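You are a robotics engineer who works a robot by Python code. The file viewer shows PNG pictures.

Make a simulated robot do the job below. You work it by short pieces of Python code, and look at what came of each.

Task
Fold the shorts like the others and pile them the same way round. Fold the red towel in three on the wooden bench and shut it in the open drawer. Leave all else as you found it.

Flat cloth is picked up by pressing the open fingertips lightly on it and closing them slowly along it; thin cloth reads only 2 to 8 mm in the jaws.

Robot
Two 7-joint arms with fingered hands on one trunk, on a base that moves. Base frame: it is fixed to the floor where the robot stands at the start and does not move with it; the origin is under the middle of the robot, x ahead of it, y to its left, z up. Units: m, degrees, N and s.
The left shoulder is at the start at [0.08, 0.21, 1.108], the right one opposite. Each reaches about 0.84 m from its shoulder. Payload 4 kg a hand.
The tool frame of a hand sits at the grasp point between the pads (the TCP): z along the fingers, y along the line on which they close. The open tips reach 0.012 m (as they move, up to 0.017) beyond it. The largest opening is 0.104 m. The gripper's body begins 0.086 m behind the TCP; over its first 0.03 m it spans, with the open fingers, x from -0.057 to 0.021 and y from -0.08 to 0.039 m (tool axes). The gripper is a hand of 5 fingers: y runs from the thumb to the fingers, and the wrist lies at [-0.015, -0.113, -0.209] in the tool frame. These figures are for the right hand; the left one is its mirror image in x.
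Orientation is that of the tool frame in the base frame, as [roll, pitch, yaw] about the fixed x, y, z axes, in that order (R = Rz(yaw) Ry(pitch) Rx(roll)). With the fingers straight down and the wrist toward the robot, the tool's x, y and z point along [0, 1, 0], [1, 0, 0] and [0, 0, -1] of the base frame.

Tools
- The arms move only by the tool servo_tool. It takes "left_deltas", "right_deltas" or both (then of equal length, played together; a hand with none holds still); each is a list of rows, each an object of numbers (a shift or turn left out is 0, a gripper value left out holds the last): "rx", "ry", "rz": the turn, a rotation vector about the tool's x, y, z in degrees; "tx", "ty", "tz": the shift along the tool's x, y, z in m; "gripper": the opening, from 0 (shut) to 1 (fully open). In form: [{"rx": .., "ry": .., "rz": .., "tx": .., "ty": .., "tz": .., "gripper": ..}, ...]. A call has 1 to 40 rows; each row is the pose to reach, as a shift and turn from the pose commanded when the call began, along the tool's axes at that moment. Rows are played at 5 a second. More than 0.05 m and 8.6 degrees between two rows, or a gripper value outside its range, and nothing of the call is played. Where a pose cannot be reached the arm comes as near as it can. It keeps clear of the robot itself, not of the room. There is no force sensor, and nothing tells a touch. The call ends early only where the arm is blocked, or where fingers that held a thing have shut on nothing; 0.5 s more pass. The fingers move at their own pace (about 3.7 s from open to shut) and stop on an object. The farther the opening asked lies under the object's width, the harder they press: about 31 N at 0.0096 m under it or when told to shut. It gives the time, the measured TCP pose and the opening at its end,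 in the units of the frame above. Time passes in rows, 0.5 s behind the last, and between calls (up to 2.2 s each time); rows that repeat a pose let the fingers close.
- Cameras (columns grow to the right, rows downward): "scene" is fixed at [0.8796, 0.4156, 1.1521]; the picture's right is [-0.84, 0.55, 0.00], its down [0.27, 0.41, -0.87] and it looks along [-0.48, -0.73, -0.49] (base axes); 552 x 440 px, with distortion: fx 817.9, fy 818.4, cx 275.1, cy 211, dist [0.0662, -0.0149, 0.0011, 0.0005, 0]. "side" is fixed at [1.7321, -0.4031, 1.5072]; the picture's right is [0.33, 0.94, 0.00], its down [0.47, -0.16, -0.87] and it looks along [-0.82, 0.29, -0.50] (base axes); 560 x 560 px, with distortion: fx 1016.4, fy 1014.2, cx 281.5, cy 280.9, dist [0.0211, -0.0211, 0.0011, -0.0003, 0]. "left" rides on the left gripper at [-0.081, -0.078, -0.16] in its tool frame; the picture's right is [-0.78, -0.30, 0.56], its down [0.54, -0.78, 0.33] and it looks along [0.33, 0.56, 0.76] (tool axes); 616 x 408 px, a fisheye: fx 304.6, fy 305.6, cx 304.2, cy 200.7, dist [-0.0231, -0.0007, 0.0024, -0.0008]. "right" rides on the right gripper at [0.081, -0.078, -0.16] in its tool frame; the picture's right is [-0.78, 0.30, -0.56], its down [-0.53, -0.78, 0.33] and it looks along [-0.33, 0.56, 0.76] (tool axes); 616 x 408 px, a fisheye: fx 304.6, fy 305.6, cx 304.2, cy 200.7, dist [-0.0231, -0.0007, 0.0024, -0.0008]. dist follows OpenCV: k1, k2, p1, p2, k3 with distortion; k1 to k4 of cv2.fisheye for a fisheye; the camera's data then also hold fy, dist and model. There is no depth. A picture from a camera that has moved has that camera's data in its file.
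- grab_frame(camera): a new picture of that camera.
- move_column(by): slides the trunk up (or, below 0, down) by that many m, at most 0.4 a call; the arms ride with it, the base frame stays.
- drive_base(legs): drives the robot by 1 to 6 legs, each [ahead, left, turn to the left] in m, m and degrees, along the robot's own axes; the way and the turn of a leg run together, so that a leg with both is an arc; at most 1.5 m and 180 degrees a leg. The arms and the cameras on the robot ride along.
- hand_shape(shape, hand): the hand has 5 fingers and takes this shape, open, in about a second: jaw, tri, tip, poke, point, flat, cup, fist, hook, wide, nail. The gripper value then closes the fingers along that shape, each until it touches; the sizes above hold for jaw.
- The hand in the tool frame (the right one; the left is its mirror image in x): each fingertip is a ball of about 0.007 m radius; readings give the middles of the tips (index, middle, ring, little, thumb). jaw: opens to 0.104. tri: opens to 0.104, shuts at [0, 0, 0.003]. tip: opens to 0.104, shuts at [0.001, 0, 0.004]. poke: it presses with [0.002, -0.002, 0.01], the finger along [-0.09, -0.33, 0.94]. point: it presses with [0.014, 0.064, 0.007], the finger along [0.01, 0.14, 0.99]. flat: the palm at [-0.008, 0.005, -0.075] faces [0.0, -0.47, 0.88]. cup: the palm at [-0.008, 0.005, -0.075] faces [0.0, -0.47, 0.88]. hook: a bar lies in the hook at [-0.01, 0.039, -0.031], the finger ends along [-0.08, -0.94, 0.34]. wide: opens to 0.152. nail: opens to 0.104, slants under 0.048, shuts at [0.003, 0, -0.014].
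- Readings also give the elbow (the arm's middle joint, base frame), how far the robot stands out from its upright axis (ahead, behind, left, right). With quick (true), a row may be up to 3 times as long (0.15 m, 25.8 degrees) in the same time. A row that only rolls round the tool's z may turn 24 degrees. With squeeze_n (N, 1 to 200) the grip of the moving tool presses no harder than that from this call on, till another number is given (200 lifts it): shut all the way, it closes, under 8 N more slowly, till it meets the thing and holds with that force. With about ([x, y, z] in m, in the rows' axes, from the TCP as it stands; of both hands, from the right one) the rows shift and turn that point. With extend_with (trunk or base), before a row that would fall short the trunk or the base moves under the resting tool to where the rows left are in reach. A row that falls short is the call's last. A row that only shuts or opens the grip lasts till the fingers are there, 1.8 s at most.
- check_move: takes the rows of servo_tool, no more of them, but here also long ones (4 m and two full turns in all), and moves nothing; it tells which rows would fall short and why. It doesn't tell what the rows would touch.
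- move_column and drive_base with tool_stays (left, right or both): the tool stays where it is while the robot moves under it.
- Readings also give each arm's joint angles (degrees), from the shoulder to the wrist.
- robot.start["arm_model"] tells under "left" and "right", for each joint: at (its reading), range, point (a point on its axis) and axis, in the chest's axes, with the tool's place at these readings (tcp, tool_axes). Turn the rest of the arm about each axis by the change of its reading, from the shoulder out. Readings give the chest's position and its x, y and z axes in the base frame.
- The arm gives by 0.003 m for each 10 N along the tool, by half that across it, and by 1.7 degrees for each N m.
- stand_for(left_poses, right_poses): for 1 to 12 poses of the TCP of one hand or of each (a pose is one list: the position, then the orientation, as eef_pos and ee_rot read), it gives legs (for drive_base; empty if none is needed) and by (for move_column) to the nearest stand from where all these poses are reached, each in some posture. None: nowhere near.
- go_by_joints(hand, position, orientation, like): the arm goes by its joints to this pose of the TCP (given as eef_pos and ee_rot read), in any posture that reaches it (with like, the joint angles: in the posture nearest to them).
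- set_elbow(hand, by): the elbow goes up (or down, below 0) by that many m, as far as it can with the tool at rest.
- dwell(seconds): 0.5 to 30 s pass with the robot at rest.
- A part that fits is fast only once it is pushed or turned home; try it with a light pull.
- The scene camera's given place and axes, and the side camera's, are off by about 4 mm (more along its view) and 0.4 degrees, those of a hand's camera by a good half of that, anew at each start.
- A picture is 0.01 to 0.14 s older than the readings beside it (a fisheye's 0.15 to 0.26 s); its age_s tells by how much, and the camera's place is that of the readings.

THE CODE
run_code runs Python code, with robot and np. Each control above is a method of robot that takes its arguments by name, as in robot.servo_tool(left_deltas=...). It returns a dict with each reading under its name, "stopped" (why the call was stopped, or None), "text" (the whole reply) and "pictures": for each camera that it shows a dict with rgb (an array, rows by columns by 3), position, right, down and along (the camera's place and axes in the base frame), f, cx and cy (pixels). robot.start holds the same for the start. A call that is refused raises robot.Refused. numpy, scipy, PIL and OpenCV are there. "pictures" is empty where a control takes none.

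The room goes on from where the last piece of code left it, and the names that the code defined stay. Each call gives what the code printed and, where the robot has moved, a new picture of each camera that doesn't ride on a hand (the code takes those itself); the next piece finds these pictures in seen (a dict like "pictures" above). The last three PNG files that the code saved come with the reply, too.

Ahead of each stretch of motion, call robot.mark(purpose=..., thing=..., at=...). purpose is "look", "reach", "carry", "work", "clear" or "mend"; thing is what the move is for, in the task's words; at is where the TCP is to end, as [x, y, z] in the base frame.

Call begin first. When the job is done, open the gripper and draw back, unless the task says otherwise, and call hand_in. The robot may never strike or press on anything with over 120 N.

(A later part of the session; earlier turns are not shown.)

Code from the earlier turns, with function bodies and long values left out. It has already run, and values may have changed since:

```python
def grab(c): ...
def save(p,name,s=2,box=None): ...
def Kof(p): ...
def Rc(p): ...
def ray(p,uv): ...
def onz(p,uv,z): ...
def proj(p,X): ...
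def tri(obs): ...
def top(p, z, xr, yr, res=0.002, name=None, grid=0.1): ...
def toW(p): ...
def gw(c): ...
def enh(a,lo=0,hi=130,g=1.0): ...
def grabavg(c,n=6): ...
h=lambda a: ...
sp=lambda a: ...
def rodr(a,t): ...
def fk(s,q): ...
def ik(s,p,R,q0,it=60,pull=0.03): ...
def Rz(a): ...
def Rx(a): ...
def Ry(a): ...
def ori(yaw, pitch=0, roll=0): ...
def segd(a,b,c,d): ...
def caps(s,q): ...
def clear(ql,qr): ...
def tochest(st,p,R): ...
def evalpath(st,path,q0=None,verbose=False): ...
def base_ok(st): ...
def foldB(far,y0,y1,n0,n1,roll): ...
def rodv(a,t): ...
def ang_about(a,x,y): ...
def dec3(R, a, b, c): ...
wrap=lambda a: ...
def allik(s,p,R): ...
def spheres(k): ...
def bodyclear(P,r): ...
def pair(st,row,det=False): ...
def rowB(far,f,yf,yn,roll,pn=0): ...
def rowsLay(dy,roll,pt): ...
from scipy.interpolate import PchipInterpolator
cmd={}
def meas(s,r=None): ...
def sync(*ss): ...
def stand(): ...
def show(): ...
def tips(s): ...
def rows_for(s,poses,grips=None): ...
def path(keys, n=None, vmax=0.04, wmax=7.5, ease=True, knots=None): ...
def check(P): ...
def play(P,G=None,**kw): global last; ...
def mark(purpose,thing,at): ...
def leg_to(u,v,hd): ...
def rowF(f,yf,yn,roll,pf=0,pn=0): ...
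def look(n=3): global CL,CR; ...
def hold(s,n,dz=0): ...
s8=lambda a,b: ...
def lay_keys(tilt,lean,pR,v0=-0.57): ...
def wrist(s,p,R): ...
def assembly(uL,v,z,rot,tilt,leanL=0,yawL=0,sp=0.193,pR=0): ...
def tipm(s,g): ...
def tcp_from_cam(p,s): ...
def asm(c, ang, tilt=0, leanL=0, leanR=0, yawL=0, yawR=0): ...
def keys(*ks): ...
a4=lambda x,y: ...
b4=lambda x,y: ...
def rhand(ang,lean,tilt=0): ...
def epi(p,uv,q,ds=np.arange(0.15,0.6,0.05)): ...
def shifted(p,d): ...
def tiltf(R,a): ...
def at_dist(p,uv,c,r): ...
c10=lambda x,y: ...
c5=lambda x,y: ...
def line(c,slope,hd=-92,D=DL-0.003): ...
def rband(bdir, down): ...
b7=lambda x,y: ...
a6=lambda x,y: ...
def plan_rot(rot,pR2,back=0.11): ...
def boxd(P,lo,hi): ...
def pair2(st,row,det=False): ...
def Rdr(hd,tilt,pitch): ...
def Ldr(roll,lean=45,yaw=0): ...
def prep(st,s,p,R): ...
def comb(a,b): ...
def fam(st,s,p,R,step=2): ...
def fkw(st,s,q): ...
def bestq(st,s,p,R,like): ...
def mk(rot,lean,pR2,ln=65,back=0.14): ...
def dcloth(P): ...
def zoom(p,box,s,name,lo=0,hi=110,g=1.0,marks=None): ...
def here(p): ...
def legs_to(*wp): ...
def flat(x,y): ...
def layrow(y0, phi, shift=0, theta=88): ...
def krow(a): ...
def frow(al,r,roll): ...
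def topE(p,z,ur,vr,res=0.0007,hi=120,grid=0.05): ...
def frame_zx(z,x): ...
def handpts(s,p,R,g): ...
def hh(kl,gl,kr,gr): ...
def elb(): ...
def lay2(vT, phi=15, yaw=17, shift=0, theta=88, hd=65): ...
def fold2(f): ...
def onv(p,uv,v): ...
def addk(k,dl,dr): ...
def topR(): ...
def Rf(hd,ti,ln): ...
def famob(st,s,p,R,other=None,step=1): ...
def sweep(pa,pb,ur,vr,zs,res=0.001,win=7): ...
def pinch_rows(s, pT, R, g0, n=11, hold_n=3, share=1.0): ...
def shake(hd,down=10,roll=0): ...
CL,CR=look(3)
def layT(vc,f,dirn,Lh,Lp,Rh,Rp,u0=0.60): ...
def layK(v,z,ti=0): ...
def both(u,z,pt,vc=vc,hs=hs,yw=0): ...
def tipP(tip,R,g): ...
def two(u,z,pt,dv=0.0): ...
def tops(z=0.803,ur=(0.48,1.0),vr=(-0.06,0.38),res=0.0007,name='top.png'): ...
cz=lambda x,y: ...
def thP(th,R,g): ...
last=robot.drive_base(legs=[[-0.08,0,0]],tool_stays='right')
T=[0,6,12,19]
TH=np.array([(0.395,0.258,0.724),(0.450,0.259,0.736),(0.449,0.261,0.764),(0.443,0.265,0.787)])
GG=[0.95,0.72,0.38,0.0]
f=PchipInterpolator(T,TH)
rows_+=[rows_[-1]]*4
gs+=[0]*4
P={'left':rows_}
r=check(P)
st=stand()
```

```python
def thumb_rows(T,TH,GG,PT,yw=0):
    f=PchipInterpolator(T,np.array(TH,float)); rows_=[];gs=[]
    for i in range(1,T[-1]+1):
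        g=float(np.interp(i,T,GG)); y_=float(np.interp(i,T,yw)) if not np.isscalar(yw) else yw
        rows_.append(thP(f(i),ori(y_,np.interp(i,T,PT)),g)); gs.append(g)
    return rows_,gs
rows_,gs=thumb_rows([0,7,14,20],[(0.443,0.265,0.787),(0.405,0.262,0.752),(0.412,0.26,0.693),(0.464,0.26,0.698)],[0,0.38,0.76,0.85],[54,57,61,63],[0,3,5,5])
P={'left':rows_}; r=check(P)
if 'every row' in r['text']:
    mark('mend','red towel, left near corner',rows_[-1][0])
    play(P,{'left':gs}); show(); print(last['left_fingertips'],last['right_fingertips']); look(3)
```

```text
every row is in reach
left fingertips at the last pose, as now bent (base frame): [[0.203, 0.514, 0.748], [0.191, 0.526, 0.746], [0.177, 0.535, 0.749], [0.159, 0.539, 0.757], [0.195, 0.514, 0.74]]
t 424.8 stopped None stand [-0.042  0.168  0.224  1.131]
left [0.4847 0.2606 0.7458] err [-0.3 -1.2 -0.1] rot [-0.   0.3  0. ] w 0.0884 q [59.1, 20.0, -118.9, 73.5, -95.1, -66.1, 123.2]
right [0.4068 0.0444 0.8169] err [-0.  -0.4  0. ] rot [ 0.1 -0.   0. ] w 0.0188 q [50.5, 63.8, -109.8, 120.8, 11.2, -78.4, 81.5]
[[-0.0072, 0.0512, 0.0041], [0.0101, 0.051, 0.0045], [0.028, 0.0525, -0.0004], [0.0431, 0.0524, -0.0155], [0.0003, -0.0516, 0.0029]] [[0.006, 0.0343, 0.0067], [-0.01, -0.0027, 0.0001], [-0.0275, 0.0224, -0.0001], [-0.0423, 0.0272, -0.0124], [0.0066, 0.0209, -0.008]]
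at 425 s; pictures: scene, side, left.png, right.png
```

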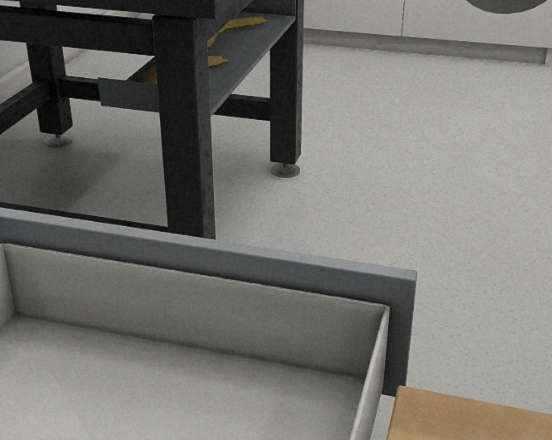

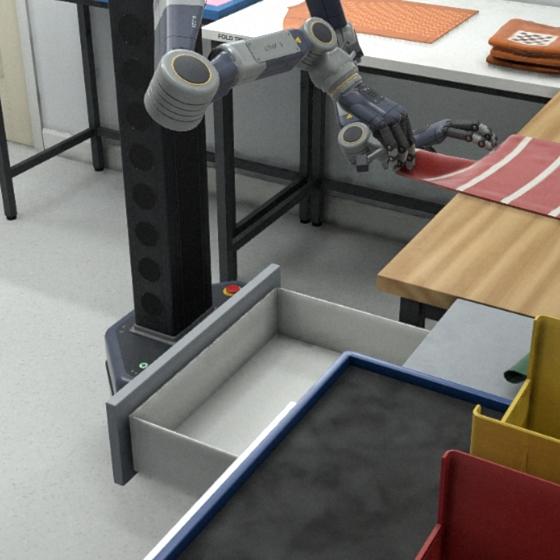

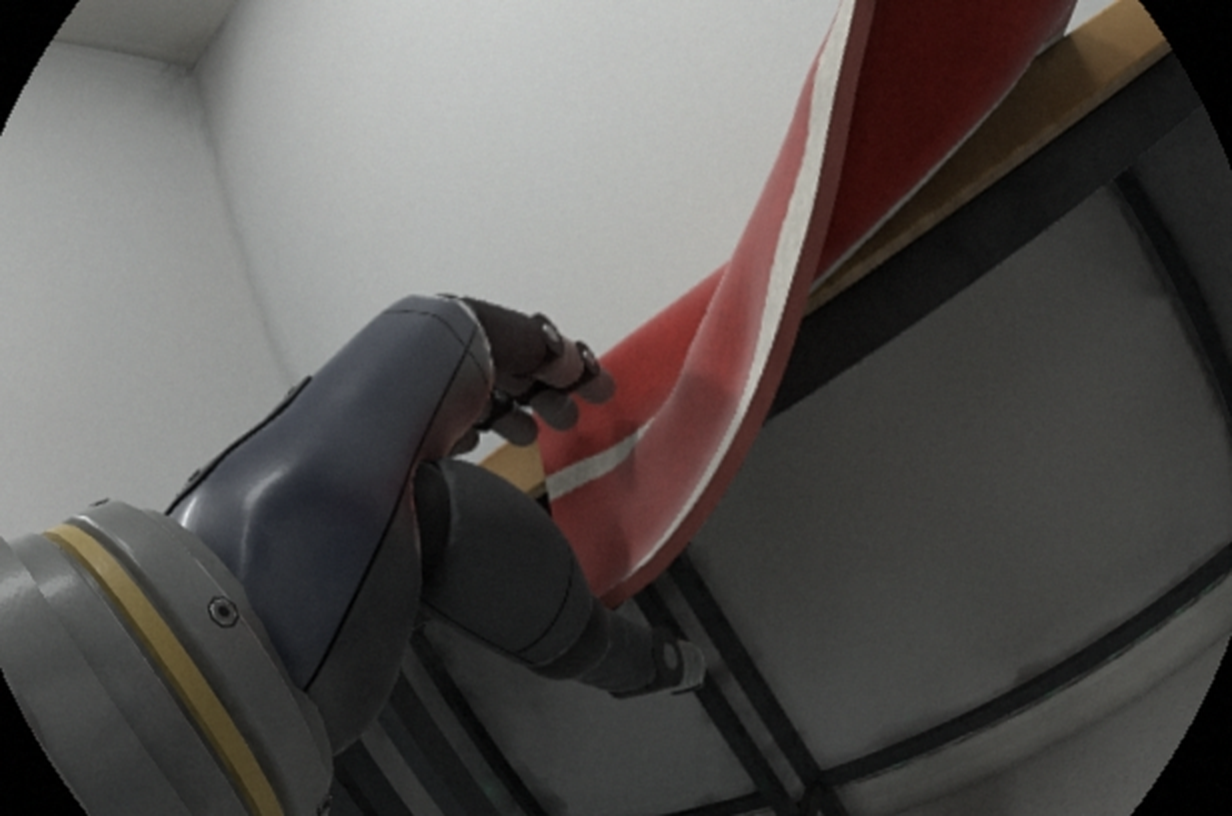

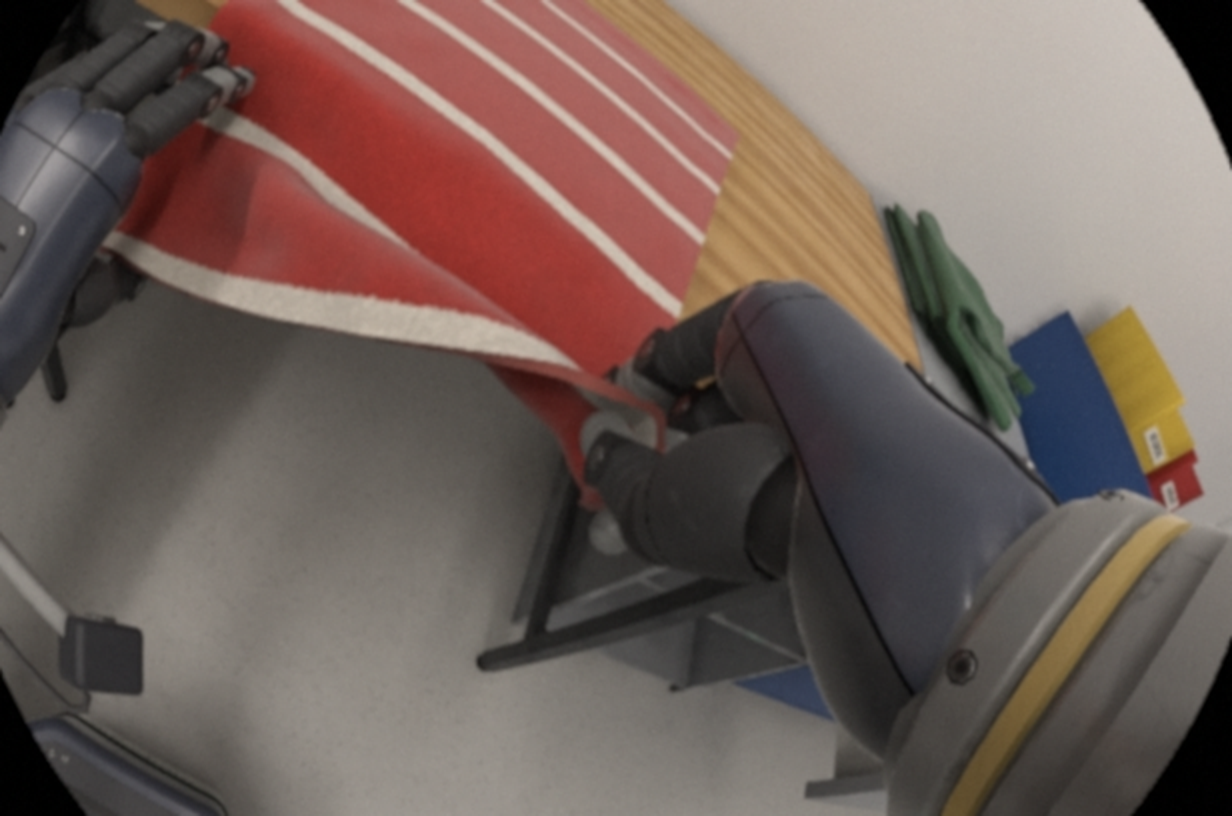

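```python
rows_,gs=thumb_rows([0,6,12,17],[(0.464,0.26,0.698),(0.466,0.261,0.732),(0.456,0.263,0.763),(0.448,0.266,0.787)],[0.85,0.55,0.25,0.0],[63,62,59,55],[5,4,2,0])
rows_+=[rows_[-1]]*4; gs+=[0]*4
P={'left':rows_}; r=check(P)
if 'every row' in r['text']:
    mark('mend','red towel, left near corner',rows_[-1][0])
    play(P,{'left':gs}); show(); print(last['left_fingertips'],last['right_fingertips']); look(3)
```

```text
every row is in reach
left fingertips at the last pose, as now bent (base frame): [[0.195, 0.511, 0.835], [0.184, 0.525, 0.835], [0.171, 0.536, 0.838], [0.151, 0.539, 0.847], [0.146, 0.477, 0.751]]
t 429.6 stopped None stand [-0.042  0.168  0.224  1.13 ]
left [0.4502 0.2657 0.7953] err [ 0.1 -0.3  0. ] rot [ 0.1 -0.3  0.1] w 0.0 q [73.0, 31.2, -135.2, 97.2, -78.7, -62.3, 108.1]
right [0.4067 0.0446 0.8169] err [-0.1 -0.2  0. ] rot [ 0.1 -0.   0. ] w 0.0188 q [50.5, 63.8, -109.8, 120.8, 11.2, -78.4, 81.5]
[[-0.0069, 0.0073, 0.0027], [0.0138, 0.0025, 0.0023], [0.0273, 0.0007, 0.0003], [0.0435, 0.0026, -0.0121], [0.0013, -0.0052, 0.0005]] [[0.006, 0.0343, 0.0067], [-0.01, -0.0027, 0.0001], [-0.0279, 0.0207, 0.0], [-0.0423, 0.0272, -0.0124], [0.0066, 0.0209, -0.008]]
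at 430 s; pictures: scene, side, left.png, right.png
```

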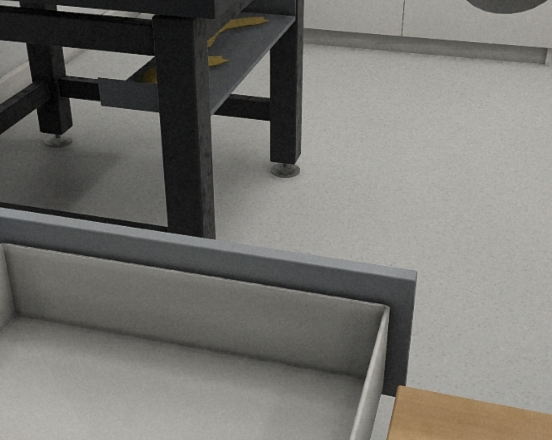

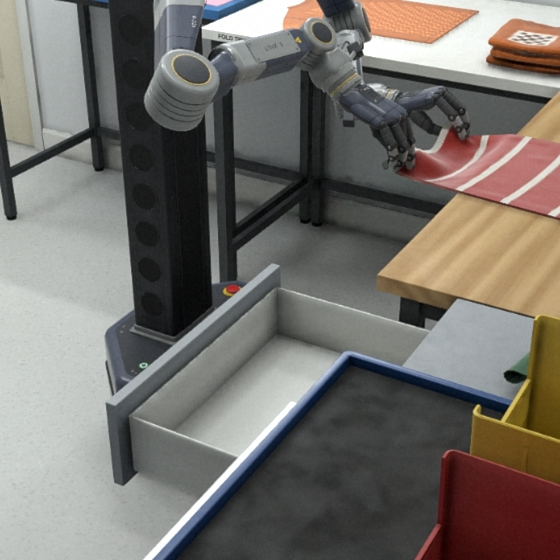

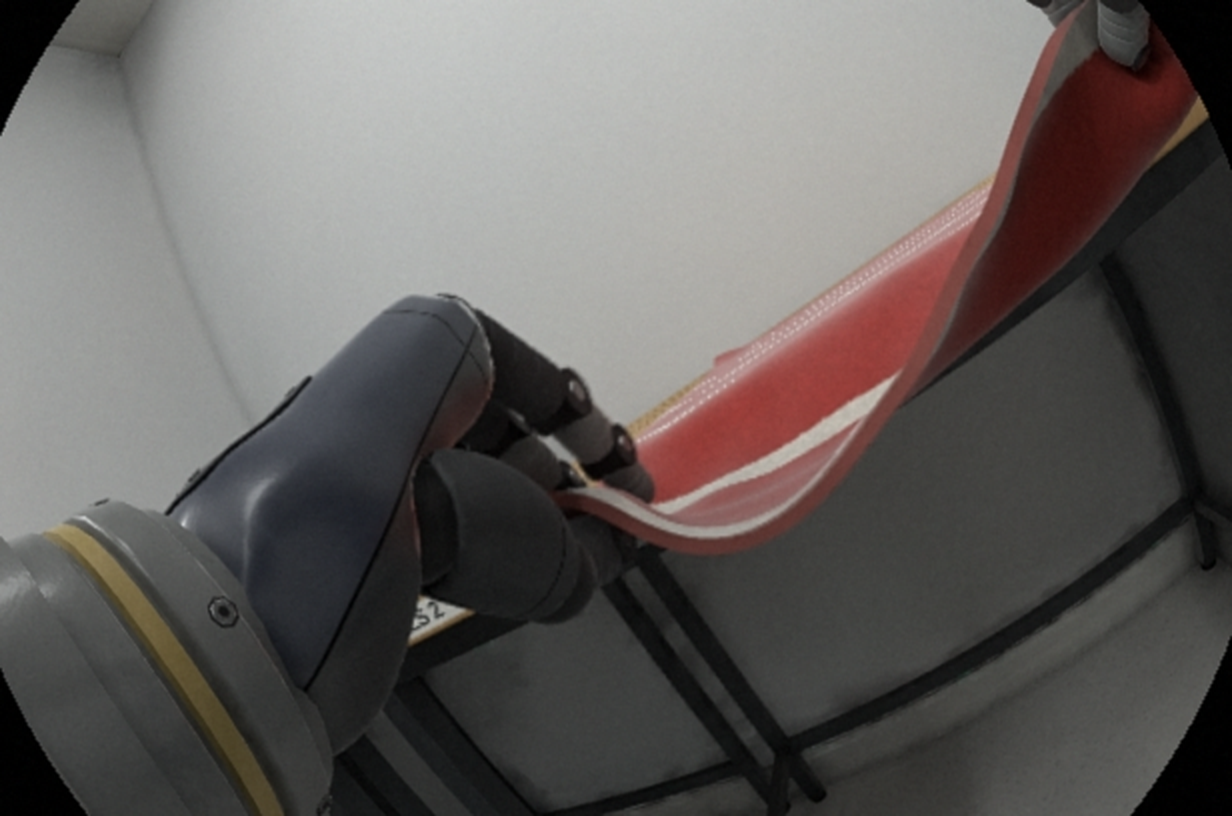

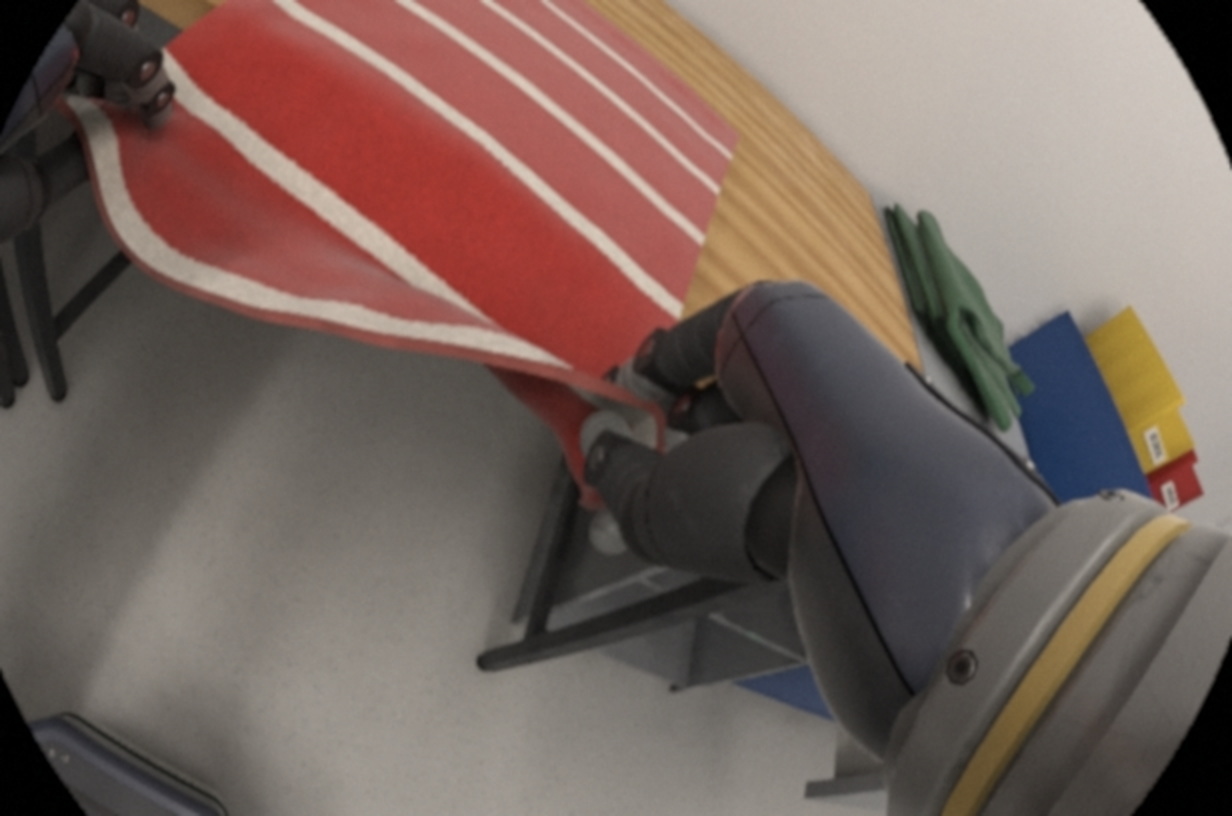

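```python
k={'left':(np.array([0.417,0.286,0.818]),ori(0,15)),'right':(np.array([0.399,0.045,0.818]),ori(0,10))}
P=path(keys(k),n=8); r=check(P)
if 'every row' in r['text']:
    mark('work','red towel',k['left'][0])
    play(P,{'left':0,'right':0}); show(); print(last['left_fingertips'],last['right_fingertips']); look(3); tops(0.8035,(0.45,0.95))
```

```text
every row is in reach
left fingertips at the last pose, as now bent (base frame): [[0.138, 0.489, 0.816], [0.122, 0.5, 0.816], [0.11, 0.51, 0.817], [0.098, 0.52, 0.83], [0.125, 0.487, 0.816]]
right fingertips at the last pose, as now bent (base frame): [[0.295, 0.323, 0.817], [0.276, 0.285, 0.817], [0.307, 0.288, 0.822], [0.319, 0.278, 0.834], [0.282, 0.313, 0.829]]
t 432.1 stopped None stand [-0.042  0.168  0.224  1.13 ]
left [0.4171 0.2858 0.8181] err [ 0.1 -0.2  0.1] rot [-0.1  0.  -0.1] w 0.0 q [63.6, 31.8, -102.6, 120.1, -7.5, -75.4, 51.1]
right [0.3996 0.0451 0.8179] err [ 0.6  0.1 -0.1] rot [-0.2  0.1 -0. ] w 0.0188 q [50.9, 63.4, -110.4, 122.1, 10.5, -79.5, 81.9]
[[-0.0057, 0.0073, 0.004], [0.0116, 0.0029, 0.0037], [0.0282, 0.0004, 0.0001], [0.0431, 0.0016, -0.0122], [0.0006, -0.0041, 0.0014]] [[0.006, 0.0343, 0.0067], [-0.01, -0.0027, 0.0001], [-0.0278, 0.0244, -0.0004], [-0.0423, 0.0272, -0.0124], [0.0066, 0.0209, -0.008]]
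at 432 s; pictures: scene, side, left.png, right.png, top.png
```

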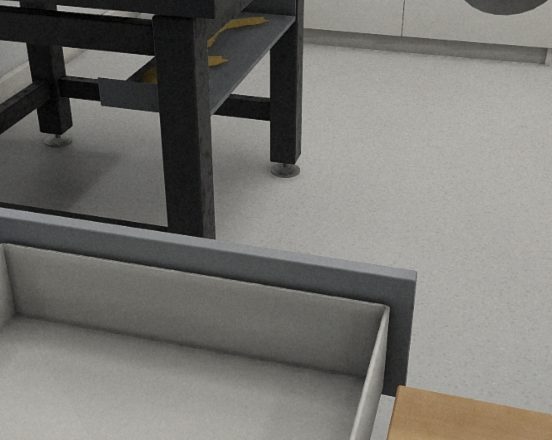

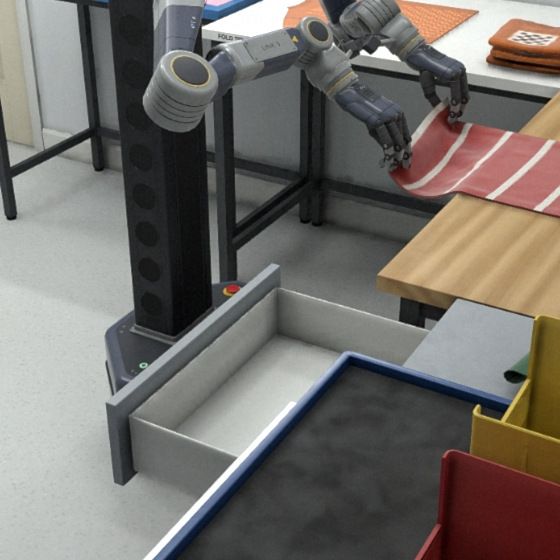

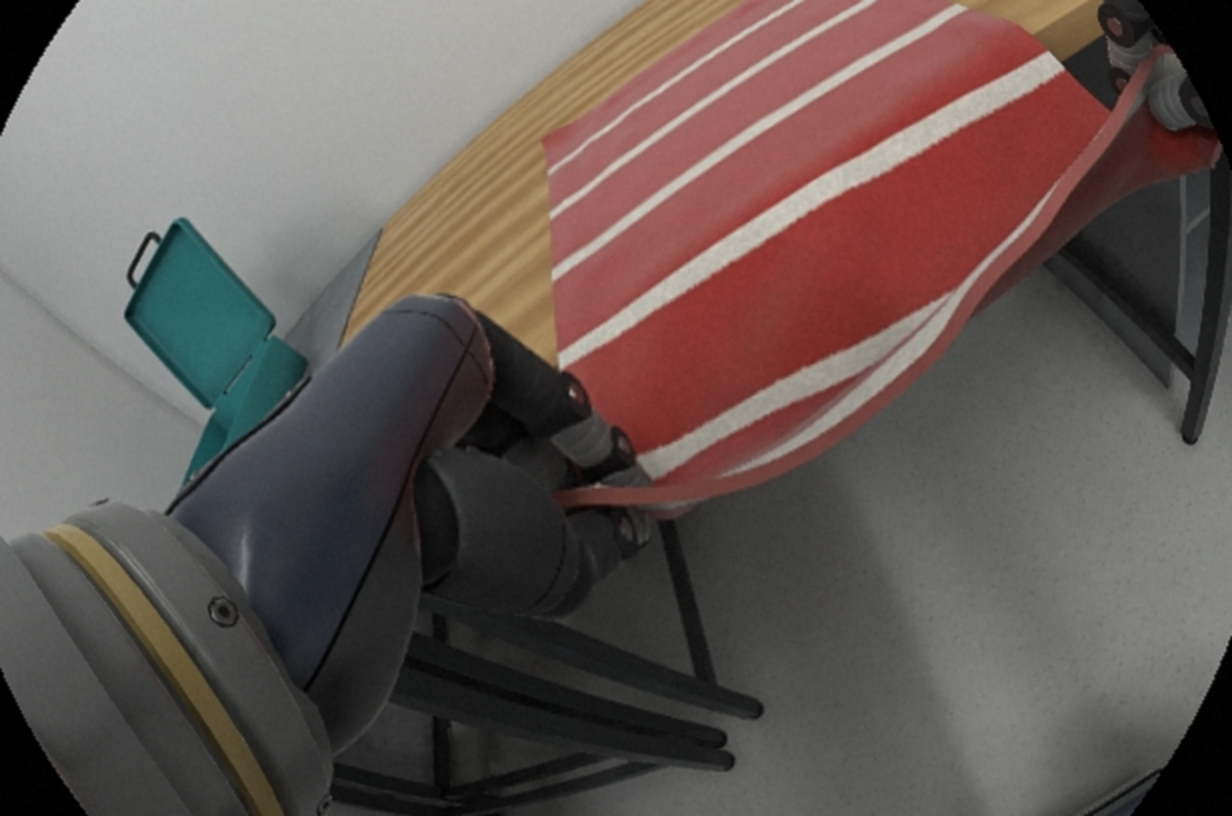

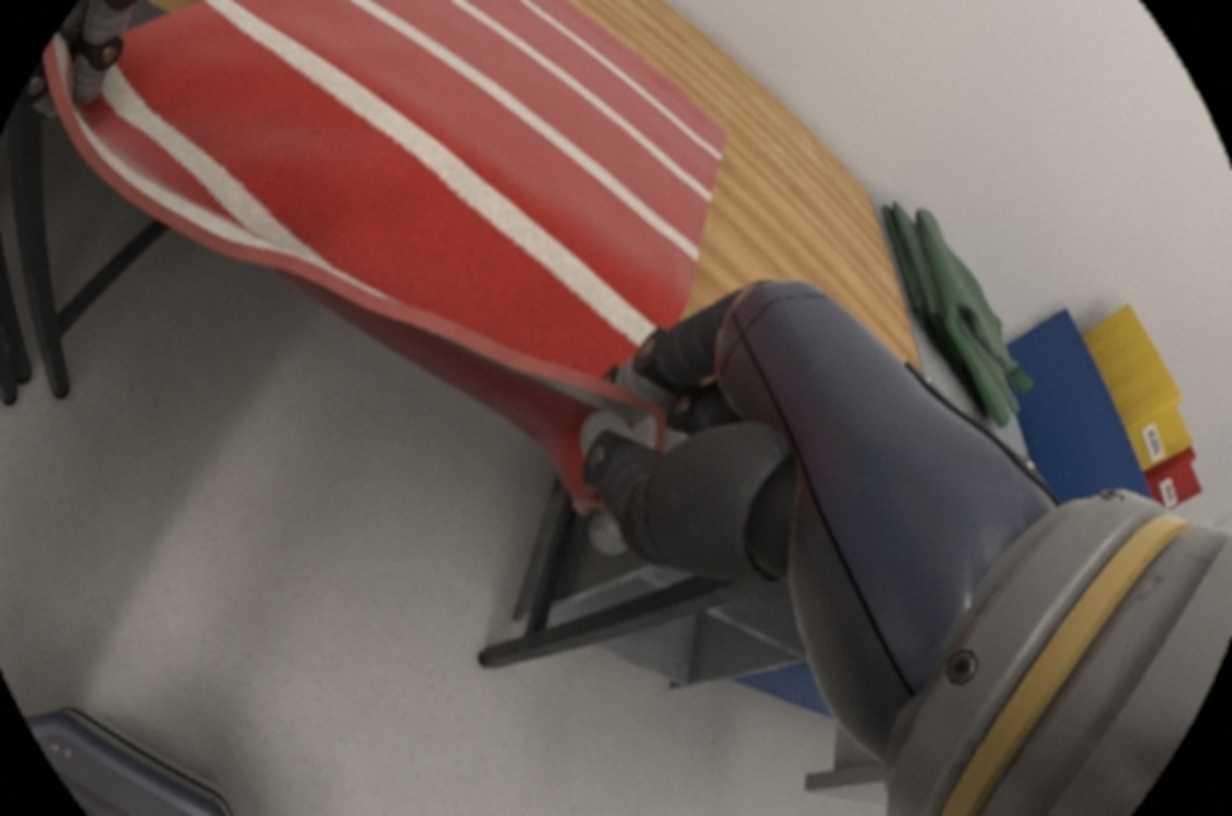

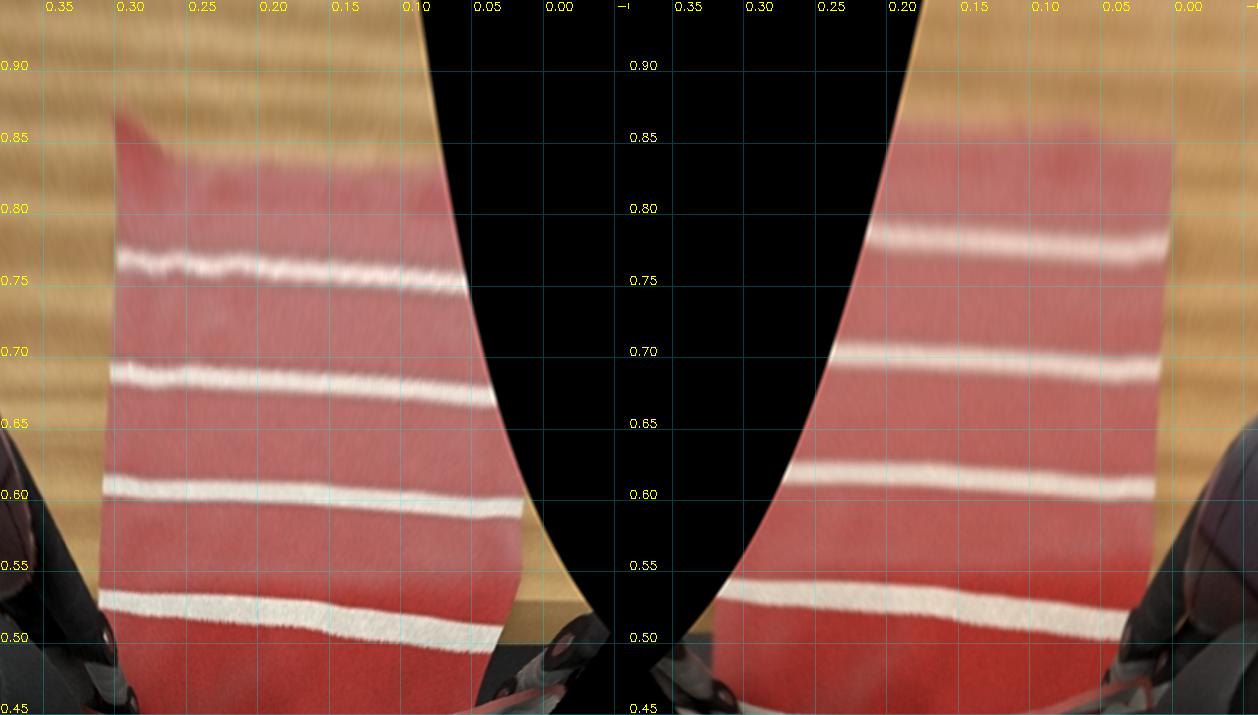

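```python
def lr(uL,uR,z,pt,vL=0.286,vR=0.044,yw=0): return {'left':(np.array([uL,vL,z]),ori(yw,pt)),'right':(np.array([uR,vR,z]),ori(yw,pt))}
K=keys(lr(0.452,0.438,0.875,8),lr(0.52,0.508,0.908,0,0.286,0.043,-1),lr(0.585,0.573,0.885,-8,0.286,0.042,-2),lr(0.618,0.606,0.832,-14,0.285,0.041,-2.5))
P=path(K,vmax=0.02); r=check(P); print(len(P['left']))
if 'every row' in r['text']:
    mark('work','red towel, first fold',K['right'][-1][0])
    play(P,{'left':0,'right':0}); show(); print(last['left_fingertips'],last['right_fingertips']); look(3); tops(0.81,(0.45,0.95))
```

```text
every row is in reach
left fingertips at the last pose, as now bent (base frame): [[0.289, 0.618, 0.827], [0.275, 0.63, 0.827], [0.263, 0.641, 0.832], [0.257, 0.655, 0.843], [0.278, 0.617, 0.832]]
right fingertips at the last pose, as now bent (base frame): [[0.453, 0.452, 0.817], [0.435, 0.418, 0.833], [0.467, 0.42, 0.826], [0.48, 0.412, 0.837], [0.444, 0.447, 0.835]]
16
t 435.9 stopped None stand [-0.042  0.168  0.224  1.13 ]
left [0.618  0.2847 0.8315] err [-0.  -0.3 -0.5] rot [-0.  -0.2 -0.1] w 0.0 q [11.9, 66.7, -53.8, 50.5, 39.1, -78.2, 24.7]
right [0.6061 0.0406 0.8313] err [ 0.1 -0.4 -0.7] rot [ 0.2 -0.   0.2] w 0.0188 q [20.0, 76.3, -80.1, 55.9, 58.8, -71.9, 39.6]
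[[-0.0057, 0.0073, 0.004], [0.0116, 0.0029, 0.0037], [0.0282, 0.0004, 0.0001], [0.0431, 0.0016, -0.0122], [-0.0003, -0.0037, 0.0011]] [[0.006, 0.0343, 0.0067], [-0.01, -0.0027, 0.0001], [-0.0262, 0.0202, -0.002], [-0.0423, 0.0272, -0.0124], [0.0066, 0.0209, -0.008]]
at 436 s; pictures: scene, side, left.png, right.png, top.png
```

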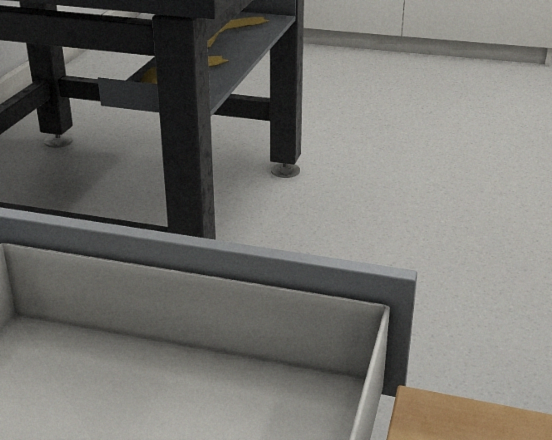

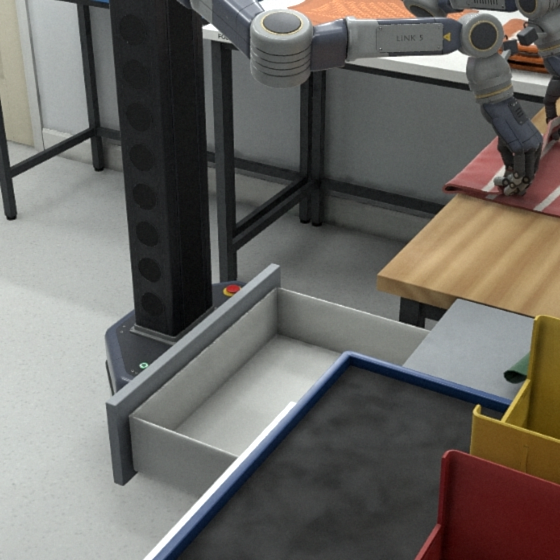

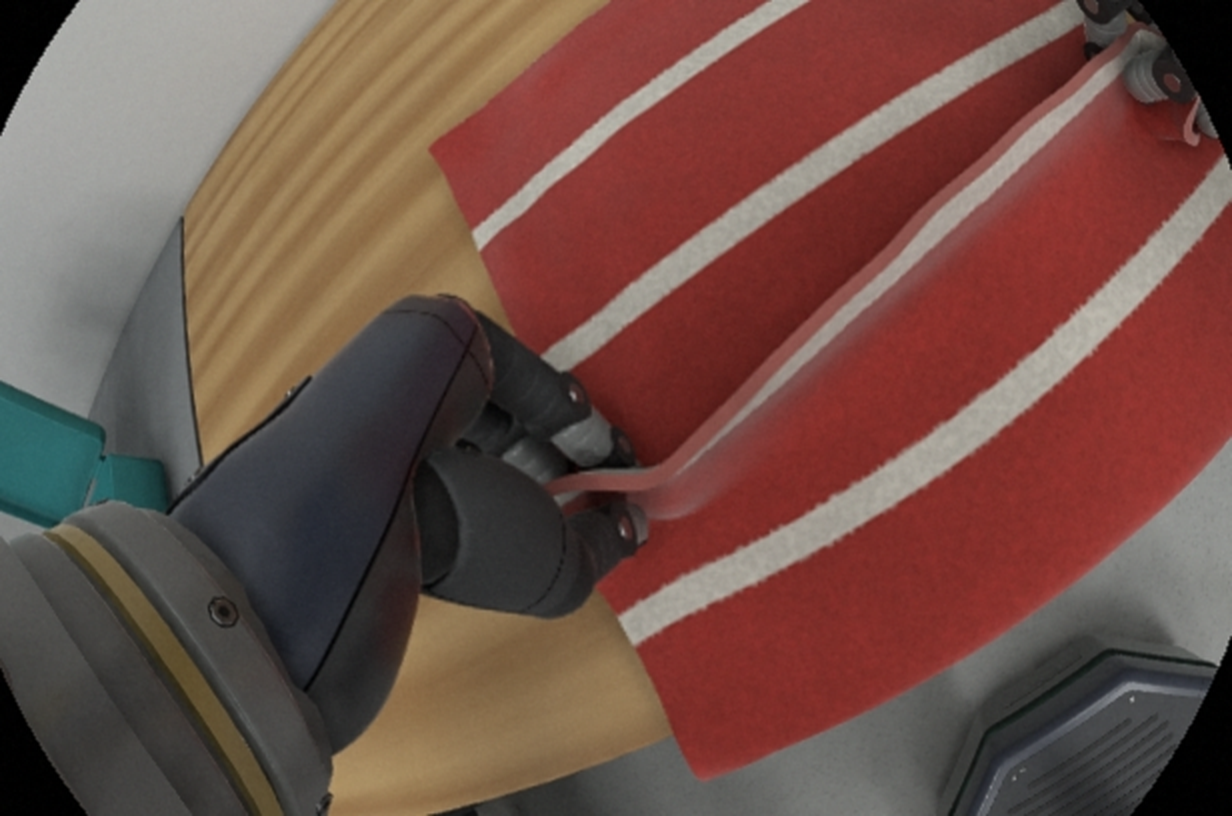

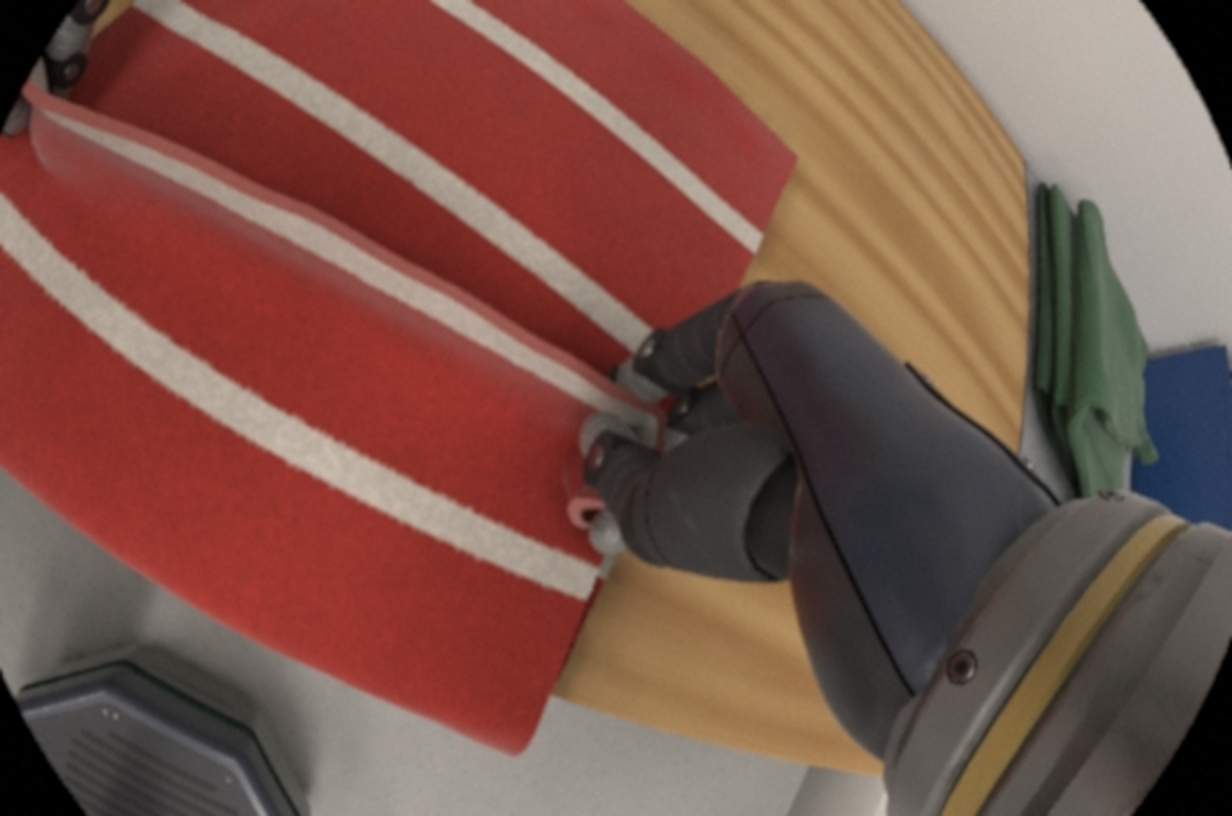

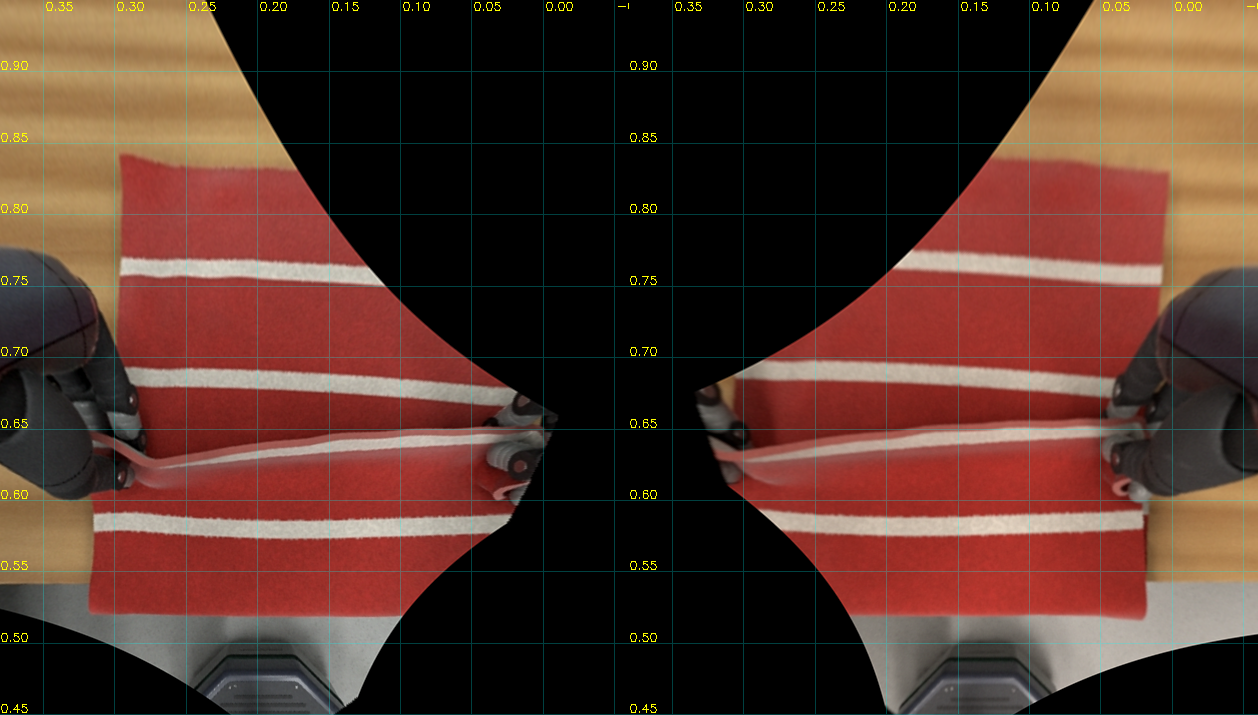

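```python
K=keys(lr(0.614,0.594,0.830,-14,0.285,0.041,-2.5),lr(0.630,0.614,0.836,-10,0.285,0.041,-2.5),lr(0.655,0.642,0.855,-4,0.285,0.040,-2.5),lr(0.675,0.662,0.915,0,0.284,0.038,-2.5))
P=path(K,n=19,knots=[0,2,9,14,19],ease=False); r=check(P)
gs=[0,0]+list(np.linspace(0,0.6,13)[1:])+[0.6]*5
if 'every row' in r['text']:
    mark('clear','red towel, first fold',K['right'][-1][0])
    play(P,{'left':gs,'right':gs}); show(); print(last['left_fingertips'],last['right_fingertips']); look(3); tops(0.806,(0.45,0.95))
```

```text
every row is in reach
left fingertips at the last pose, as now bent (base frame): [[0.334, 0.656, 0.911], [0.319, 0.667, 0.911], [0.307, 0.678, 0.915], [0.299, 0.69, 0.927], [0.322, 0.654, 0.914]]
right fingertips at the last pose, as now bent (base frame): [[0.499, 0.488, 0.908], [0.479, 0.452, 0.915], [0.508, 0.453, 0.916], [0.523, 0.445, 0.927], [0.487, 0.48, 0.923]]
t 440.8 stopped None stand [-0.042  0.168  0.224  1.131]
left [0.6748 0.2836 0.9152] err [-0.2 -0.4  0.2] rot [-0.1 -0.1  0. ] w 0.0637 q [11.8, 73.2, -52.4, 51.0, 36.3, -71.9, 25.6]
right [0.6618 0.0379 0.9149] err [-0.2 -0.1 -0.1] rot [0.3 0.1 0.2] w 0.0617 q [20.1, 83.2, -78.5, 56.8, 54.3, -66.8, 41.8]
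[[-0.0065, 0.0379, 0.004], [0.0114, 0.0381, 0.0046], [0.028, 0.0393, -0.0003], [0.0416, 0.0411, -0.0126], [0.0, -0.0395, 0.0025]] [[0.0063, 0.0386, 0.0038], [-0.0114, 0.0379, 0.0039], [-0.0265, 0.0381, 0.0], [-0.043, 0.0409, -0.0121], [0.0003, -0.0386, 0.0029]]
at 441 s; pictures: scene, side, left.png, right.png, top.png
```

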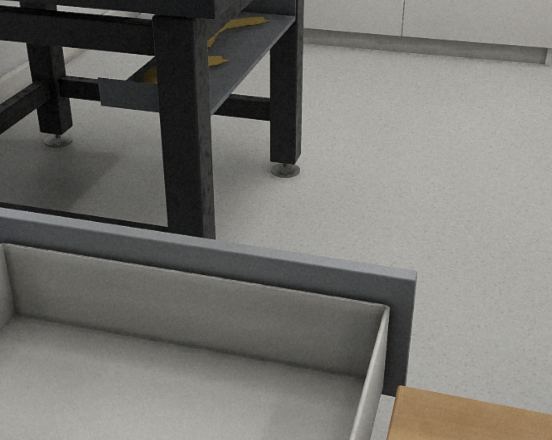

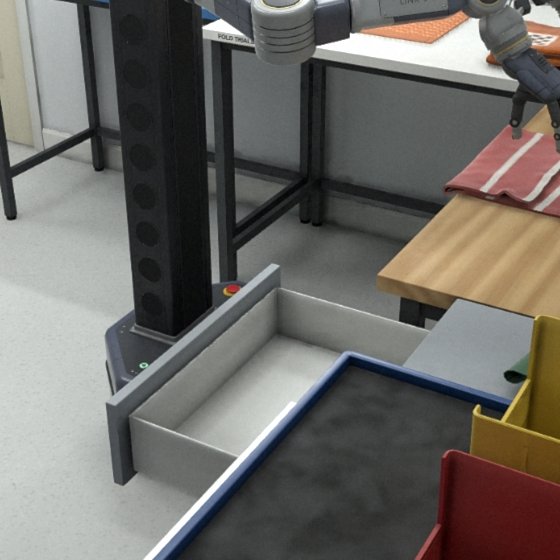

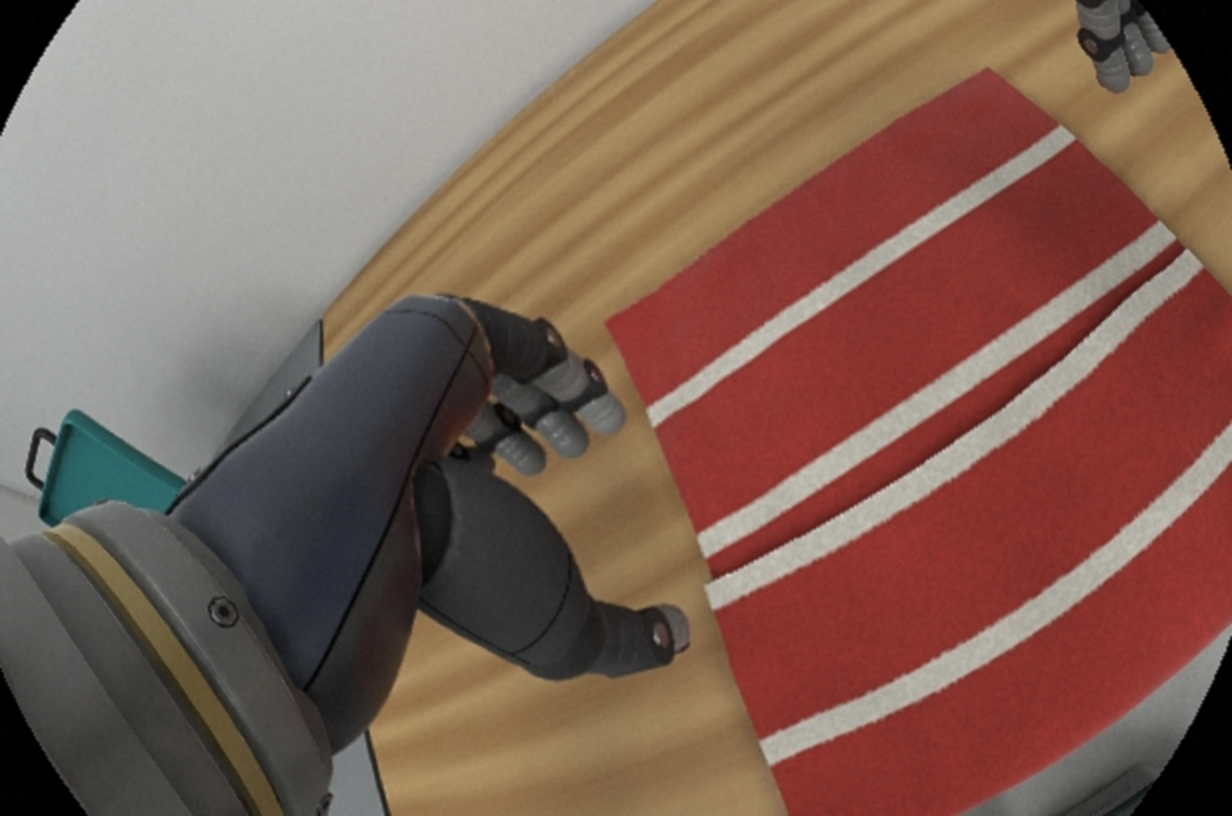

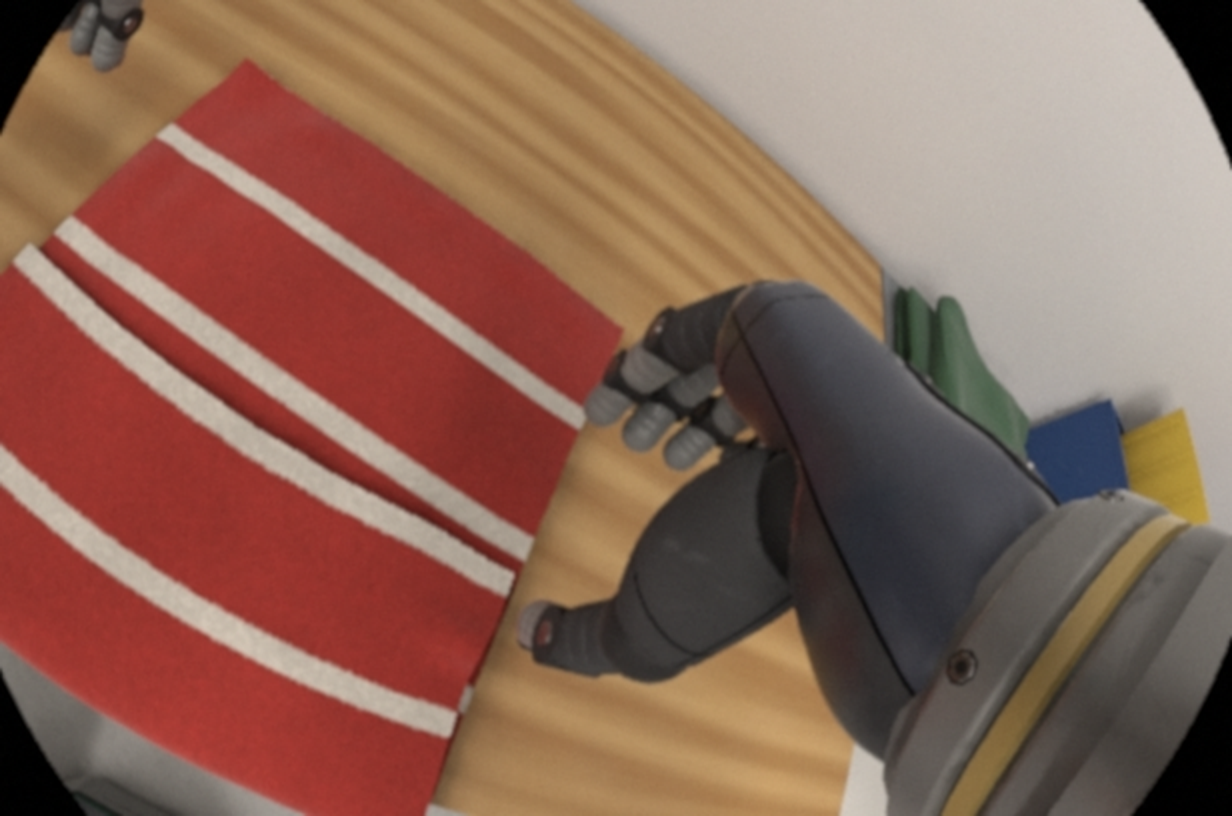

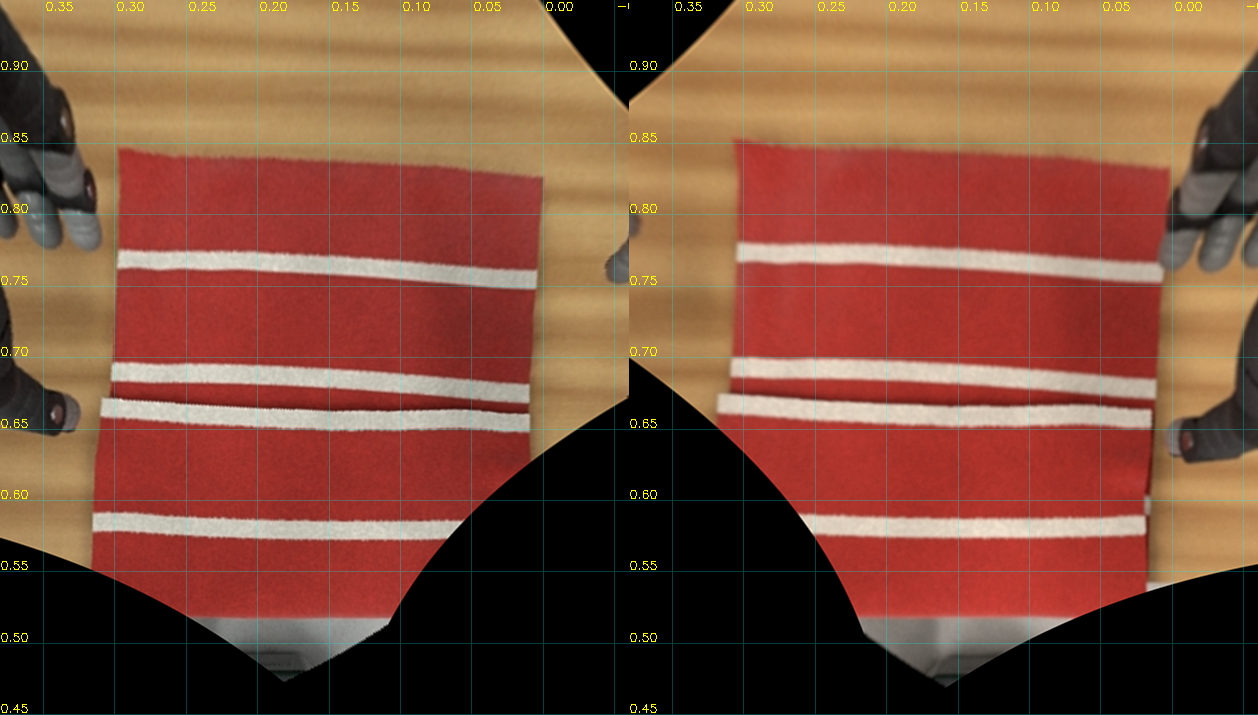

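```python
g0=0.46; Rf=ori(-2.5,0)
pTs={'left':(0.777,0.277,0.811),'right':(0.764,0.030,0.811)}
pr={s:pinch_rows(s,pTs[s],Rf,g0,n=10) for s in pTs}
s4=(0.065,0.168,0.2,1.13)
print(pair2(s4,{s:(pr[s][0],Rf) for s in pr},True),pair2(s4,lr(0.59,0.585,0.83,30,0.285,0.04),True),pair2(s4,both(0.528,0.80,55),True))
mark('reach','red towel, far corners',pr['right'][0])
last=robot.drive_base(legs=[[0.107,0,0]]); sync(); show()
look(3); tops(0.8035,(0.6,0.95))
```

```text
(np.float64(0.029), np.float64(0.029), np.float64(0.571), np.float64(0.553), array([-18.,  68.,  41.,  29., -36., -53.,  -3.]), array([ -2.,  59., -12.,  39.,   2., -61.,  14.])) (np.float64(0.027), np.float64(0.027), np.float64(0.312), np.float64(0.304), array([  56.,   42., -105.,  110.,  -20.,  -64.,   71.]), array([-91.,  43., 107., 112.,   1., -38., -46.])) (np.float64(0.017), np.float64(0.029), np.float64(0.347), np.float64(0.344), array([  71.,   40., -142.,  102.,  -74.,  -71.,  111.]), array([  64.,   46., -143.,  102.,  -69.,  -78.,  115.]))
t 442.7 stopped None stand [0.068 0.17  0.224 1.131]
left [0.7831 0.284  0.9156] err [0. 0. 0.] rot [0. 0. 0.] w 0.0637 q [11.8, 73.2, -52.4, 51.1, 36.3, -71.9, 25.7]
right [0.7695 0.0386 0.915 ] err [0. 0. 0.] rot [0. 0. 0.] w 0.0617 q [20.2, 83.2, -78.5, 57.0, 54.3, -66.9, 41.9]
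at 443 s; pictures: scene, side, left.png, right.png, top.png
```

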